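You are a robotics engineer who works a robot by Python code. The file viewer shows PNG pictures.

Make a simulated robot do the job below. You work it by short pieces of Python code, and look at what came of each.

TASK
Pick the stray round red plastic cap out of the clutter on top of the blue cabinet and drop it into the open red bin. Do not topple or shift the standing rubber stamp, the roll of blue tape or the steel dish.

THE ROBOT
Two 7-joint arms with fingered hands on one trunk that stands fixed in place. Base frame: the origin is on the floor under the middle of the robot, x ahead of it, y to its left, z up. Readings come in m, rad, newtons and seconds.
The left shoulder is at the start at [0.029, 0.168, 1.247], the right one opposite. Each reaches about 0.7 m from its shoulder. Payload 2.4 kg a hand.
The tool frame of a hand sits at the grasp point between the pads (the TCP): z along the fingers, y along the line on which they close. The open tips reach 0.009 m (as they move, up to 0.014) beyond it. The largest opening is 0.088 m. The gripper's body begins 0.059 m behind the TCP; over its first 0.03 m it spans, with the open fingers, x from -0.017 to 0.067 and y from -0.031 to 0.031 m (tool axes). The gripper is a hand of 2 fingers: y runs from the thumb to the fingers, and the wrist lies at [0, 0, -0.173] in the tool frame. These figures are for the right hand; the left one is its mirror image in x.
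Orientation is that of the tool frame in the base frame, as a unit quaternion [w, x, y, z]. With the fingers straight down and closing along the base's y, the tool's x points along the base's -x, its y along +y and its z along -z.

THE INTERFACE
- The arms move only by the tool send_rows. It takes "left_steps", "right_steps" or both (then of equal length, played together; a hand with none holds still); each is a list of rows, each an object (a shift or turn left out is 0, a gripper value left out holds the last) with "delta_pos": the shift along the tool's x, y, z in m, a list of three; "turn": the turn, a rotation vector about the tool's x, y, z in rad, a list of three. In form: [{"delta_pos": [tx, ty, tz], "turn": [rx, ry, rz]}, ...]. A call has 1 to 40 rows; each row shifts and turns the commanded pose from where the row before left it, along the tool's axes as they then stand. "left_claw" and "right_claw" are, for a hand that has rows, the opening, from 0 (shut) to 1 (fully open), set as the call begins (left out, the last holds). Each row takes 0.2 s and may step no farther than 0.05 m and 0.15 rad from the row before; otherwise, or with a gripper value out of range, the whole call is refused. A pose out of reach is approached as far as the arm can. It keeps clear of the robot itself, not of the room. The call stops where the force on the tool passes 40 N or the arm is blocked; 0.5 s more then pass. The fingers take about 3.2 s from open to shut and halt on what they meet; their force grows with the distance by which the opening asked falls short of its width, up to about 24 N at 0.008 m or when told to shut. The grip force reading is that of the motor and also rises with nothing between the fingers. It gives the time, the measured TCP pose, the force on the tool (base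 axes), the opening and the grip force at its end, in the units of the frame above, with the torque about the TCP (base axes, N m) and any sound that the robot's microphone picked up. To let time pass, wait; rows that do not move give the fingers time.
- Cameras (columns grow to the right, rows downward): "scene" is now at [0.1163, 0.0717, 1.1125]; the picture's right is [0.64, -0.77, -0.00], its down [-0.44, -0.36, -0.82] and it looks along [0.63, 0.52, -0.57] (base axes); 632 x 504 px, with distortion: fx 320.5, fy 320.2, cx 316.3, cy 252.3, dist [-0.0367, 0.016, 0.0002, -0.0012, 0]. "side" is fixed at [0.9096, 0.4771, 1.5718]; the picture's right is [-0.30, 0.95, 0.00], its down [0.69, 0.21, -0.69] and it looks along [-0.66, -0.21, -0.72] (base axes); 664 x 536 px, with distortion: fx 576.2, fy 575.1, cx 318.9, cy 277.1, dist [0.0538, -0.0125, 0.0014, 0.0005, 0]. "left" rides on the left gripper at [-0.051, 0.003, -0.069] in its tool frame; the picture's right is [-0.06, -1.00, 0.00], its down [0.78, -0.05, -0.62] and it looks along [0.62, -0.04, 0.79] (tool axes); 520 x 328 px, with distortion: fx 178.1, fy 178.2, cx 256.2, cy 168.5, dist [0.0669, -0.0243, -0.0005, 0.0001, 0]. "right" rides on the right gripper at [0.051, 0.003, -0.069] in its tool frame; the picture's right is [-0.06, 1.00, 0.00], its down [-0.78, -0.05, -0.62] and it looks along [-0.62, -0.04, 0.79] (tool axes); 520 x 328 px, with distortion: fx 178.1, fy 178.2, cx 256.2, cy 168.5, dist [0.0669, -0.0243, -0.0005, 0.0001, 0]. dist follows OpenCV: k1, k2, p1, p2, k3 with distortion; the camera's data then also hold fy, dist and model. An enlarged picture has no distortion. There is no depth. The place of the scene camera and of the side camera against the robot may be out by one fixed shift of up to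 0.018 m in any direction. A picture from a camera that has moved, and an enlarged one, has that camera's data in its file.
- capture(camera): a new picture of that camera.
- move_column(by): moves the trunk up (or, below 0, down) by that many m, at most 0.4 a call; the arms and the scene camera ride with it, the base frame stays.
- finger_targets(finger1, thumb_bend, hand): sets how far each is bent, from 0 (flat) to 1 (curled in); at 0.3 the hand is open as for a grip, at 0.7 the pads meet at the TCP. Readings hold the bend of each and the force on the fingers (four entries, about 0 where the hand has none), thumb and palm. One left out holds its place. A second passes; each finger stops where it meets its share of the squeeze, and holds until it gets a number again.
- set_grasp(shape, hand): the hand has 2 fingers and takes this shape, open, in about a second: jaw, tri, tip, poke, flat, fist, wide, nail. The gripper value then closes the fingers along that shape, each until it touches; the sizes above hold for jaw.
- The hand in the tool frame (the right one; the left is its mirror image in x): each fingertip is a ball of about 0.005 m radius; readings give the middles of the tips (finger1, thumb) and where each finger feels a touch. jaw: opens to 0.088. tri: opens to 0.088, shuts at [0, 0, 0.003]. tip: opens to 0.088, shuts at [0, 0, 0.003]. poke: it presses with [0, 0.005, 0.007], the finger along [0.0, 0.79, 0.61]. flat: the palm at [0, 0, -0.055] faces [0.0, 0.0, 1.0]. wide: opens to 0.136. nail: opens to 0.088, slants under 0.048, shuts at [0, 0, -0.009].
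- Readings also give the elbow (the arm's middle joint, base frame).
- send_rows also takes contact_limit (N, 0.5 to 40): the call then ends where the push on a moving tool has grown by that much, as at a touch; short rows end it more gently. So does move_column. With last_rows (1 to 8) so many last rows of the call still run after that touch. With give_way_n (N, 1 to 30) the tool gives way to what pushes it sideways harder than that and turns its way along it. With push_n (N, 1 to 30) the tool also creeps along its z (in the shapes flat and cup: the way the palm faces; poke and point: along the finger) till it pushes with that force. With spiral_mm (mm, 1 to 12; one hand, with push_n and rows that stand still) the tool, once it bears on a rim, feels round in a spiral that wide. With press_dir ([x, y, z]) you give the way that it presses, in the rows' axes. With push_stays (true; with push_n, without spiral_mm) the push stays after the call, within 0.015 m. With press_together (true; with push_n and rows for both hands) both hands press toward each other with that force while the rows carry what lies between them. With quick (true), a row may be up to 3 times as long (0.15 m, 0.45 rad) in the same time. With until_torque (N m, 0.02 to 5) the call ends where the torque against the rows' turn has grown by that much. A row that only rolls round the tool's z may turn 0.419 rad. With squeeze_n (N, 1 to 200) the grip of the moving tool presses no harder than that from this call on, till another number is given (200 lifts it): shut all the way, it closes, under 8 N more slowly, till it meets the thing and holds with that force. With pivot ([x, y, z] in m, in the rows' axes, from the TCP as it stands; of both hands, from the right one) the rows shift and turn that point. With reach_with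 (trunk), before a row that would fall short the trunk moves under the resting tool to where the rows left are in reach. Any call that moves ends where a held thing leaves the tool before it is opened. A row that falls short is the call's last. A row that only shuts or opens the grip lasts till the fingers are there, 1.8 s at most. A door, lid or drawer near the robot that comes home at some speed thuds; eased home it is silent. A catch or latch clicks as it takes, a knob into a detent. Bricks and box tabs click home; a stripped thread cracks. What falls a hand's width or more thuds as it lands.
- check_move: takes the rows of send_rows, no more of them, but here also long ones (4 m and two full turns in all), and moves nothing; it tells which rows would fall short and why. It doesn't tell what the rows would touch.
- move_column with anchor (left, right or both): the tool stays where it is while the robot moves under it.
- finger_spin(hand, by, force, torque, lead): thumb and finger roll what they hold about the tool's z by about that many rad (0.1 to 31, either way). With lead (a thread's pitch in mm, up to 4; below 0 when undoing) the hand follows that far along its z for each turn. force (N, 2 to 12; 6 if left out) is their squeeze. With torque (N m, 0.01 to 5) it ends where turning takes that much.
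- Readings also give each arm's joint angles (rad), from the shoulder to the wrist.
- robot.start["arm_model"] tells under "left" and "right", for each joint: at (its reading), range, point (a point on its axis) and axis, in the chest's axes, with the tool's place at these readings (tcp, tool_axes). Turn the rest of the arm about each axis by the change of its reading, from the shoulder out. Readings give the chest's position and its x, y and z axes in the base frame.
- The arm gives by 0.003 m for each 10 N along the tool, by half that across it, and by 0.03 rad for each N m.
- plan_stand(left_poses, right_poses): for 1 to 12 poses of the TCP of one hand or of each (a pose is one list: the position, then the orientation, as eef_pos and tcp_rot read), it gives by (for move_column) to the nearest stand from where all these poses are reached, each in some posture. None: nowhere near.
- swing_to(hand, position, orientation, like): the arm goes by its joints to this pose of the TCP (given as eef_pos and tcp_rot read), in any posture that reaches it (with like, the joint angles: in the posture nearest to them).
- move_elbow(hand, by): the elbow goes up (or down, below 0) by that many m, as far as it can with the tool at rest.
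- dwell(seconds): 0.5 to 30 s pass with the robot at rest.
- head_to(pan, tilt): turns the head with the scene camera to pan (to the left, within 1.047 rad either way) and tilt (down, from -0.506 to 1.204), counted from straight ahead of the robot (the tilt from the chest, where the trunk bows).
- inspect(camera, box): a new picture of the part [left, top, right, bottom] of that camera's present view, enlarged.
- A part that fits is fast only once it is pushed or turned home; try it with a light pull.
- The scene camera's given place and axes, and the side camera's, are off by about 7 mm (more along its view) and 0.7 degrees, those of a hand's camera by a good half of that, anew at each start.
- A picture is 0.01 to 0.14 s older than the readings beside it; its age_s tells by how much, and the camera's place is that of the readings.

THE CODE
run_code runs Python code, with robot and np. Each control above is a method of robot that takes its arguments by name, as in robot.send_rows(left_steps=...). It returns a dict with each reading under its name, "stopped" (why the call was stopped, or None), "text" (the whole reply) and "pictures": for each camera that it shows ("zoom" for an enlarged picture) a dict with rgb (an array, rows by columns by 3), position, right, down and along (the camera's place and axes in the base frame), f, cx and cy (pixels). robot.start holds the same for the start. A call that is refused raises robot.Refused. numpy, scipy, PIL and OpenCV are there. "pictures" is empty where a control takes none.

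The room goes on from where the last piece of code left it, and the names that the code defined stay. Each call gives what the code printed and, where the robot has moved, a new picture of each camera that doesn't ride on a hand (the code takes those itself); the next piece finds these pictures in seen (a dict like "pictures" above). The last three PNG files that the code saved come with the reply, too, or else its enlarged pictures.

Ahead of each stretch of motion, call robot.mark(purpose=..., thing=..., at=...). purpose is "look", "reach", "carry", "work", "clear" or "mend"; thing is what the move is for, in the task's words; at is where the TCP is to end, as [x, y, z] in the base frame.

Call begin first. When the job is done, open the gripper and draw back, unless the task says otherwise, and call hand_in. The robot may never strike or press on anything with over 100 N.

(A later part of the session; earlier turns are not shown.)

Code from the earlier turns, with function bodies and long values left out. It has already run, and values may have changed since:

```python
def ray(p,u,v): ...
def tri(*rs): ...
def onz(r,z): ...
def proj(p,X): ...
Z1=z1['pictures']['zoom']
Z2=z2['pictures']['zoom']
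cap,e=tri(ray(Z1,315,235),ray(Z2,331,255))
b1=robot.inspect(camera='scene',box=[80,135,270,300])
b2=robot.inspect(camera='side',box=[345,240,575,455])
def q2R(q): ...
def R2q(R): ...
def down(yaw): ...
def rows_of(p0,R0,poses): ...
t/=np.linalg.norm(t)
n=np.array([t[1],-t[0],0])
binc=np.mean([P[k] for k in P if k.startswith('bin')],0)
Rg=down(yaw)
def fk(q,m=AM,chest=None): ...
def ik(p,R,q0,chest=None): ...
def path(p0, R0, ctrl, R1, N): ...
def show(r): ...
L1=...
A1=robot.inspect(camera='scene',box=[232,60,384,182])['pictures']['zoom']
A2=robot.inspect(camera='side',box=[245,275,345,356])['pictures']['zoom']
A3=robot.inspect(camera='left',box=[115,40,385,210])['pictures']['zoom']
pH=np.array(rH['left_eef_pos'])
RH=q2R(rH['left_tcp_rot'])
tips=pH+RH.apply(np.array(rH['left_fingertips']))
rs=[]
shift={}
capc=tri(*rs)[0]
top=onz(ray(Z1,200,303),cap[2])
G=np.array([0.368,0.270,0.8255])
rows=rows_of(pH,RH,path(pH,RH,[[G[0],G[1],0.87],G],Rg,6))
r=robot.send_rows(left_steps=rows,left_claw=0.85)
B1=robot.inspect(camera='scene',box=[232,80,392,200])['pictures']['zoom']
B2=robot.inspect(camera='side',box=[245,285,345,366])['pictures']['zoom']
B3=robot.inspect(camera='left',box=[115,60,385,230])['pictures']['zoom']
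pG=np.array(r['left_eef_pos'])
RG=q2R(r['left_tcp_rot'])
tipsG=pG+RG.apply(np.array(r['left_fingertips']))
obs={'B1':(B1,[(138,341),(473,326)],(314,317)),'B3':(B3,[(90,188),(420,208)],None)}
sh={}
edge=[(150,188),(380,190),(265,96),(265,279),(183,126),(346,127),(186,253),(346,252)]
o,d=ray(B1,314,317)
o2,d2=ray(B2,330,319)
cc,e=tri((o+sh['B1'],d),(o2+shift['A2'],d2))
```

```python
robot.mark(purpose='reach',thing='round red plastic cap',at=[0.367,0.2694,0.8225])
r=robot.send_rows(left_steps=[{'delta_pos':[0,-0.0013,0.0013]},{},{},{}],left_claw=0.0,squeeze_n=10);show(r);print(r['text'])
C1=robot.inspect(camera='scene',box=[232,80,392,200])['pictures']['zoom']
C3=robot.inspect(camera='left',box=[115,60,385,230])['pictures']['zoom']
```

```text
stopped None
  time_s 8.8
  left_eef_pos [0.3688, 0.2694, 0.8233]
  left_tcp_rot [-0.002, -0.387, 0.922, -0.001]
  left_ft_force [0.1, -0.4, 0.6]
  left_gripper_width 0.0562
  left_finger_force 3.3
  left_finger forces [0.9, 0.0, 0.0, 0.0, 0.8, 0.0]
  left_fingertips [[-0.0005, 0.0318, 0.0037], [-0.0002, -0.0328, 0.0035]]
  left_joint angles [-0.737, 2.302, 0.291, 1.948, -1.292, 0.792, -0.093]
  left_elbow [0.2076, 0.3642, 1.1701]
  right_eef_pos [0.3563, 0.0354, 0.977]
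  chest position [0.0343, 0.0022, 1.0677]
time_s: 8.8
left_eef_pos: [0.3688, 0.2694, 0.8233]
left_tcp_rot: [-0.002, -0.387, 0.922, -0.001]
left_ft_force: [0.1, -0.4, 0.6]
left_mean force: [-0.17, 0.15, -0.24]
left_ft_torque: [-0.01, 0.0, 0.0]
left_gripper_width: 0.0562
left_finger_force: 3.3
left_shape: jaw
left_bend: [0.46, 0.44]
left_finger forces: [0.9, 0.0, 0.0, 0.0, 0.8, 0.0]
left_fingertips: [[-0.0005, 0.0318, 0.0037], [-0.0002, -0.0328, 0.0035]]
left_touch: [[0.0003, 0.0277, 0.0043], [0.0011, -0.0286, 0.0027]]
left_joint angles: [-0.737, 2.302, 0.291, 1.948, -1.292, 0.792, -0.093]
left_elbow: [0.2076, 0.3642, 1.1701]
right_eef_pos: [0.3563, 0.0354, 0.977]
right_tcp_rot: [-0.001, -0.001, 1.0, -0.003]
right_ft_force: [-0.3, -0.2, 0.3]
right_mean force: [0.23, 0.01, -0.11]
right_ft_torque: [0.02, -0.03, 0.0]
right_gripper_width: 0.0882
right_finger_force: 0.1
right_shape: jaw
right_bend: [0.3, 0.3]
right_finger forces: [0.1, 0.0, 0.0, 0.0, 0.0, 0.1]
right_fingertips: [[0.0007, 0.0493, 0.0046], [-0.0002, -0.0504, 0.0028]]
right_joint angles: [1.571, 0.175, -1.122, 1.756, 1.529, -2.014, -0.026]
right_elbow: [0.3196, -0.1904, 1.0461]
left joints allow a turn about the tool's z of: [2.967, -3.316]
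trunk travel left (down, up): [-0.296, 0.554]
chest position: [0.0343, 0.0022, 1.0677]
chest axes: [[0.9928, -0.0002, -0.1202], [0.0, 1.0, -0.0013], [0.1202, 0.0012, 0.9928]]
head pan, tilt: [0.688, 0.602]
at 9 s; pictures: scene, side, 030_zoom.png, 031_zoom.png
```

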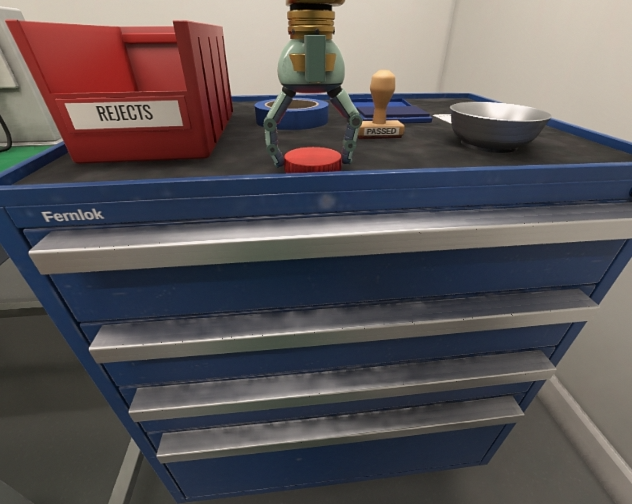

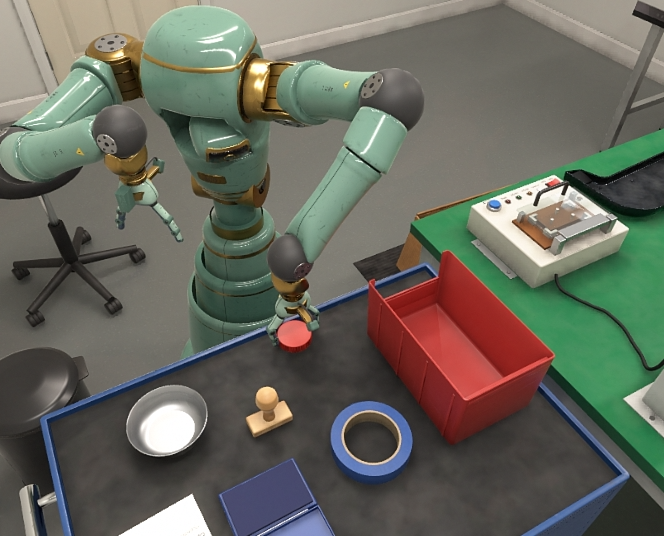

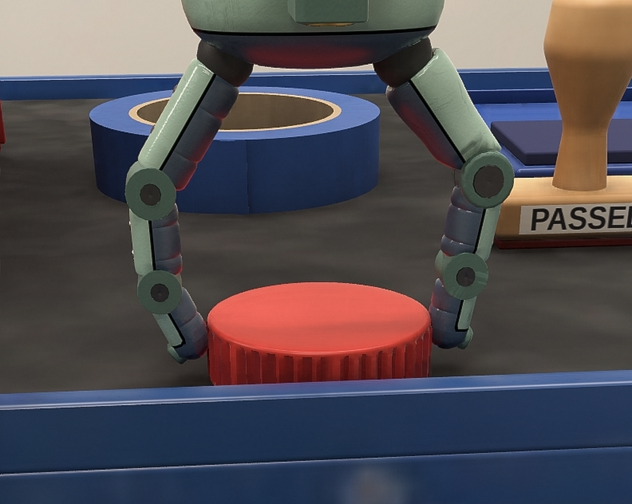

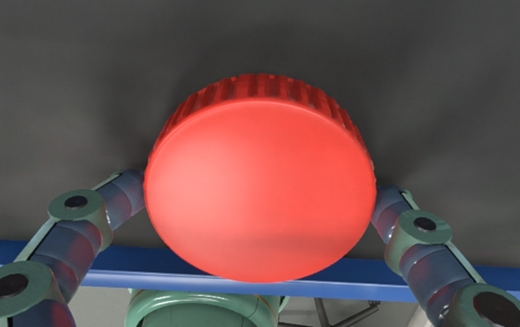

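```python
c=robot.capture(camera='left')
if 'left_finger_force' in c: r=c
else: r=robot.dwell(seconds=0.5)
show(r);print(r.get('left_touch'))
corr=np.array([0.007,0.0015,-0.0055])
bc=binc+corr;print('bin centre',bc)
# bin's near corner as the hand camera saw it
print('corner by hand cam',(onz(ray(L1,82,9),0.811)+shift['A3']-G)@np.c_[t,n])
BZ1=b1['pictures']['zoom'];BZ2=b2['pictures']['zoom']
for k,(a,b) in {'FL':((80,230),(302,27)),'FR':((468,214),(108,104)),'BL':((260,51),(565,287)),'BR':((519,43),(349,399)),'lowfrontL':((158,348),(279,94))}.items():
    X,e=tri(ray(BZ1,*a),ray(BZ2,*b));print(k,X+corr,(X+corr-bc)@np.c_[t,n],e)
```

```text
stopped None
  time_s 9.3
  left_eef_pos [0.3688, 0.2694, 0.8233]
  left_tcp_rot [-0.002, -0.387, 0.922, -0.001]
  left_ft_force [-0.2, -1.3, -0.7]
  left_gripper_width 0.0506
  left_finger_force 10.2
  left_finger forces [7.7, 0.0, 0.0, 0.0, 7.8, 0.0]
  left_fingertips [[-0.0002, 0.0292, 0.0038], [-0.0002, -0.0328, 0.0035]]
  left_joint angles [-0.737, 2.302, 0.291, 1.948, -1.292, 0.792, -0.093]
  left_elbow [0.2076, 0.3642, 1.1701]
  right_eef_pos [0.3563, 0.0354, 0.977]
  chest position [0.0343, 0.0022, 1.0677]
[[-0.0016, 0.0259, 0.0036], [0.001, -0.0287, 0.0025]]
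bin centre [0.3508 0.5079 0.9356]
corner by hand cam [0.1113 0.0466]
FL [0.2185 0.4757 0.9366] [ 0.0716 -0.1158] [0.0036, 0.0036]
FR [0.3217 0.3748 0.9363] [-0.0728 -0.1153] [0.0031, 0.0031]
BL [0.378  0.6421 0.9346] [0.0748 0.1146] [0.0034, 0.0034]
BR [0.4837 0.5401 0.9347] [-0.0721  0.1162] [0.003, 0.003]
lowfrontL [0.2262 0.4707 0.8808] [ 0.0626 -0.1139] [0.0034, 0.0034]
at 9 s; pictures: scene, side
```

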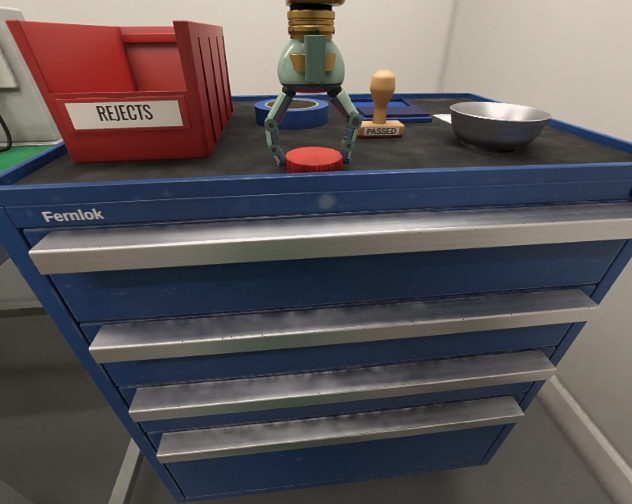

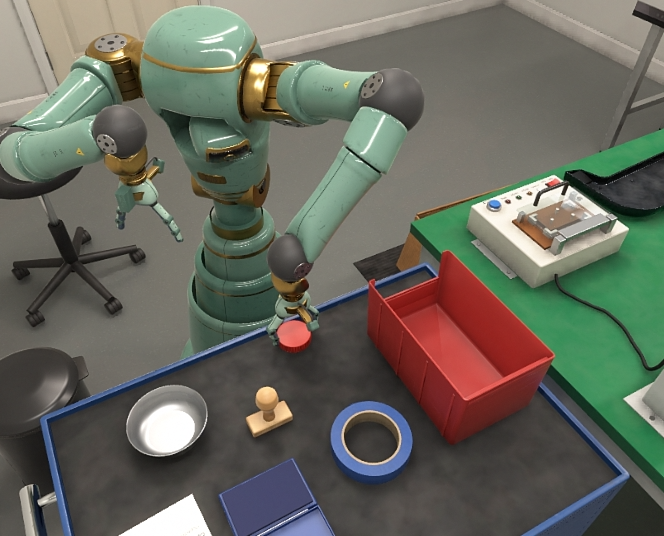

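```python
p=np.array(r['left_eef_pos']);R=q2R(r['left_tcp_rot'])
rel=bc-0.02*n;rel[2]=0.85
up=lambda a,z:[a[0],a[1],z]
ctrl=[up(p,0.95),up(p,1.04),up(rel,1.04),up(rel,1.03),up(rel,0.96),rel]
poses=path(p,R,ctrl,Rg,22)
# clearance of cap and fingers to the bin's side walls
body=np.array([[s*a,b] for s in(-1,1) for a,b in((0,-0.014),(0.014,-0.014),(0.028,-0.014),(0.04,-0.008),(0.048,0.03),(0.033,0.06),(0.033,0.09),(0.045,0.015),(0.04,0.045))])
cl=[]
for q,_ in path(p,R,ctrl,Rg,150):
    B=body+[(q-bc)@t,q[2]]
    cl.append(min(np.hypot(np.abs(B[:,0])-0.071,np.maximum(B[:,1]-0.937,0))))
print('min clearance',min(cl),'top',max(q[2] for q,_ in poses))
rows=rows_of(p,R,poses)
ck=robot.check_move(left_steps=rows);print(ck['text'])
if min(cl)>0.018 and 'every row is in reach' in ck['text']:
    robot.mark(purpose='carry',thing='round red plastic cap into the open red bin',at=rel.tolist())
    r=robot.send_rows(left_steps=rows);show(r)
    D2=robot.inspect(camera='side',box=[345,220,575,455])
    D3=robot.inspect(camera='left',box=[0,0,520,328])
```

```text
min clearance 0.022829654509142046 top 1.0153144303063728
every row is in reach
left fingertips at the last pose, as now bent (base frame): [[0.316, 0.512, 0.848], [0.359, 0.469, 0.849]]
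stopped None
  time_s 14.8
  left_eef_pos [0.3365, 0.4924, 0.8511]
  left_tcp_rot [0.0, -0.385, 0.923, -0.001]
  left_ft_force [-0.7, 0.2, -0.4]
  left_gripper_width 0.0491
  left_finger_force 10.1
  left_finger forces [9.2, 0.1, 0.0, 0.0, 9.2, 0.0]
  left_fingertips [[-0.0001, 0.029, 0.0029], [0.0001, -0.0317, 0.003]]
  left_joint angles [-0.382, 1.812, 0.082, 1.407, -1.272, 1.19, -0.927]
  left_elbow [0.1008, 0.4319, 1.1094]
  right_eef_pos [0.3563, 0.0355, 0.977]
  chest position [0.0323, 0.0018, 1.0682]
at 15 s; pictures: scene, side, 038_zoom.png, 039_zoom.png
```

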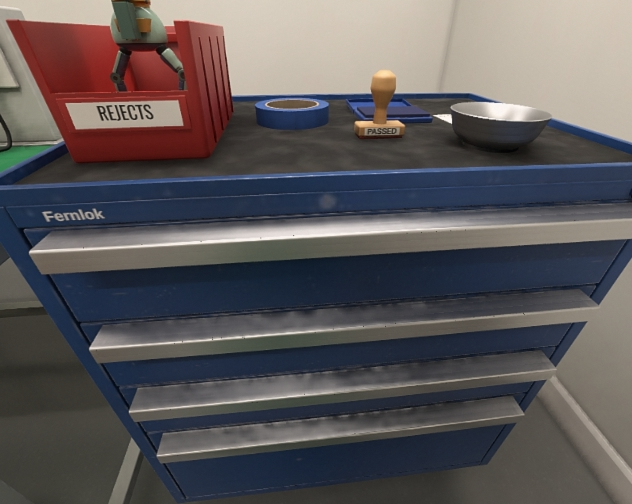

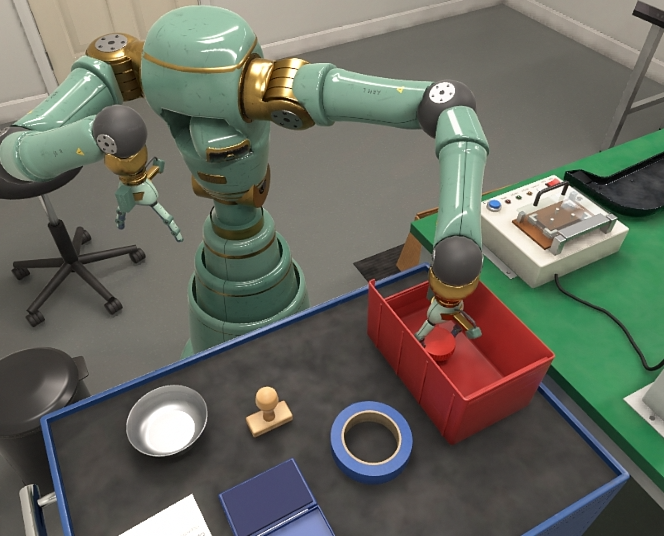

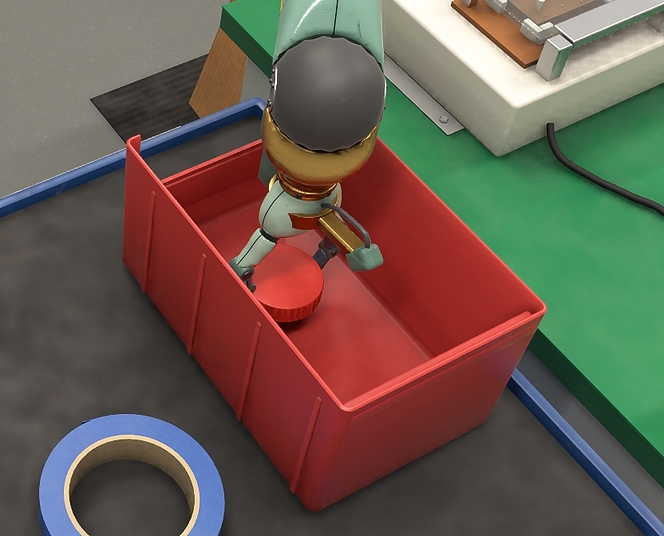

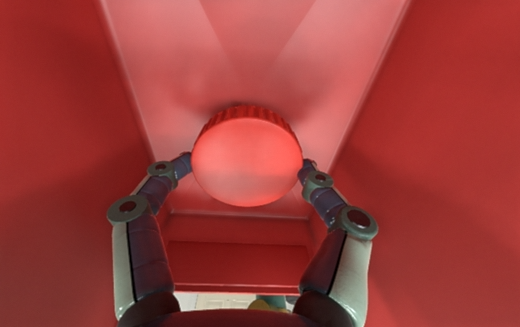

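```python
p=np.array(r['left_eef_pos']);R=q2R(r['left_tcp_rot'])
end=p-0.05*n;end[2]=1.06
rows=rows_of(p,R,path(p,R,[up(p,0.97),up(p,1.03),end],R,10))
ck=robot.check_move(left_steps=rows);print(ck['text'])
robot.mark(purpose='clear',thing='round red plastic cap',at=end.tolist())
r=robot.send_rows(left_steps=[{}],left_claw=0.85);show(r)
print([l for l in r['text'].split('\n') if 'sound' in l])
if r['left_gripper_width']>0.066 and 'every row is in reach' in ck['text']:
    r=robot.send_rows(left_steps=rows);show(r)
E2=robot.inspect(camera='side',box=[345,240,575,455])
E3=robot.inspect(camera='left',box=[100,0,420,200])
```

```text
every row is in reach
left fingertips at the last pose, as now bent (base frame): [[0.28, 0.476, 1.057], [0.324, 0.433, 1.057]]
stopped None
  time_s 16.0
  left_eef_pos [0.3367, 0.4924, 0.8514]
  left_tcp_rot [-0.001, -0.386, 0.922, -0.002]
  left_ft_force [-0.5, -0.7, -0.5]
  left_gripper_width 0.0756
  left_finger_force 0.1
  left_finger forces [0.0, 0.0, 0.0, 0.1, 0.0, 0.1]
  left_fingertips [[-0.0007, 0.0432, 0.0035], [0.0, -0.044, 0.0038]]
  left_joint angles [-0.382, 1.812, 0.082, 1.407, -1.272, 1.19, -0.927]
  left_elbow [0.1008, 0.4319, 1.1094]
  right_eef_pos [0.3563, 0.0355, 0.977]
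  chest position [0.0323, 0.0017, 1.0682]
[]
stopped None
  time_s 19.0
  left_eef_pos [0.3023, 0.4548, 1.0578]
  left_tcp_rot [-0.001, -0.386, 0.923, -0.001]
  left_ft_force [0.2, 0.0, 0.7]
  left_gripper_width 0.076
  left_finger_force 0.1
  left_finger forces [0.1, 0.0, 0.0, 0.0, 0.0, 0.0]
  left_fingertips [[-0.0007, 0.0432, 0.0035], [-0.0003, -0.0434, 0.0026]]
  left_joint angles [0.302, 1.99, -0.028, 1.529, -1.161, 1.744, -0.829]
  left_elbow [0.0551, 0.4141, 1.1799]
  right_eef_pos [0.3563, 0.0354, 0.977]
  chest position [0.0321, 0.0021, 1.0674]
at 19 s; pictures: scene, side, 044_zoom.png, 045_zoom.png
```

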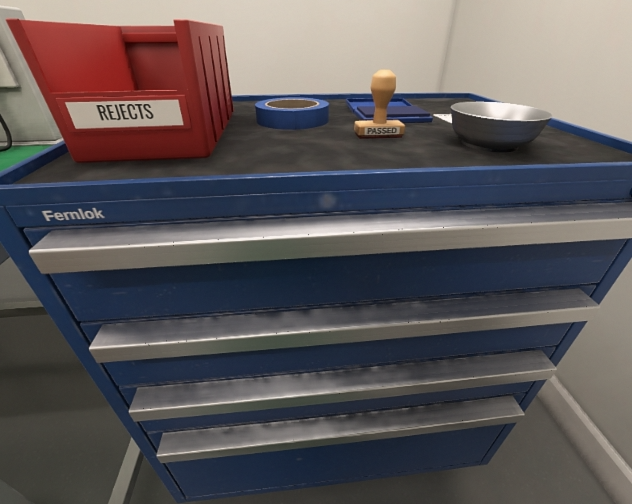

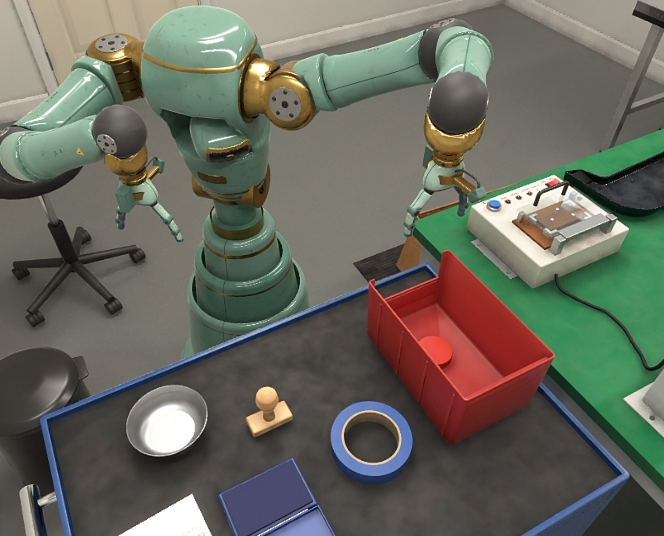

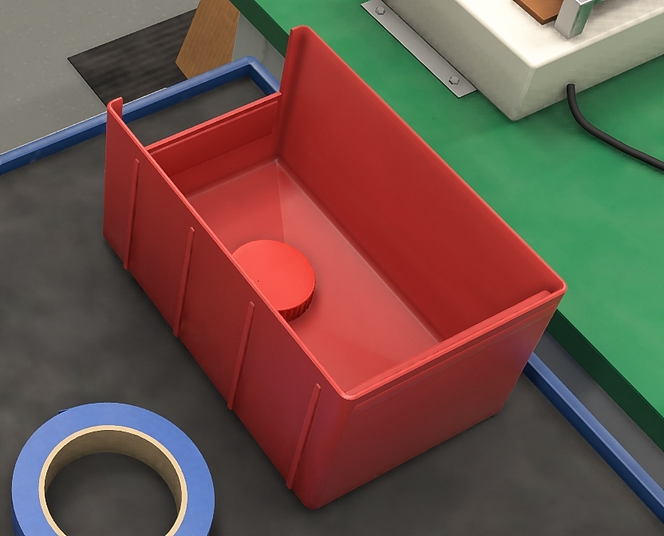

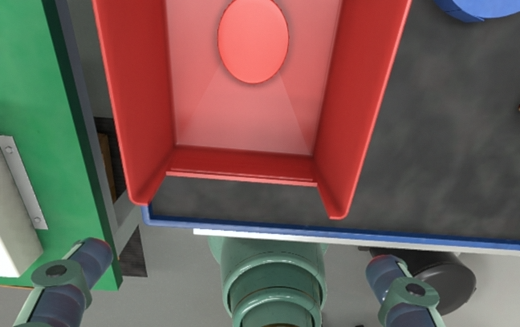

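Request:
hand_in()

```text
Handed in.
```

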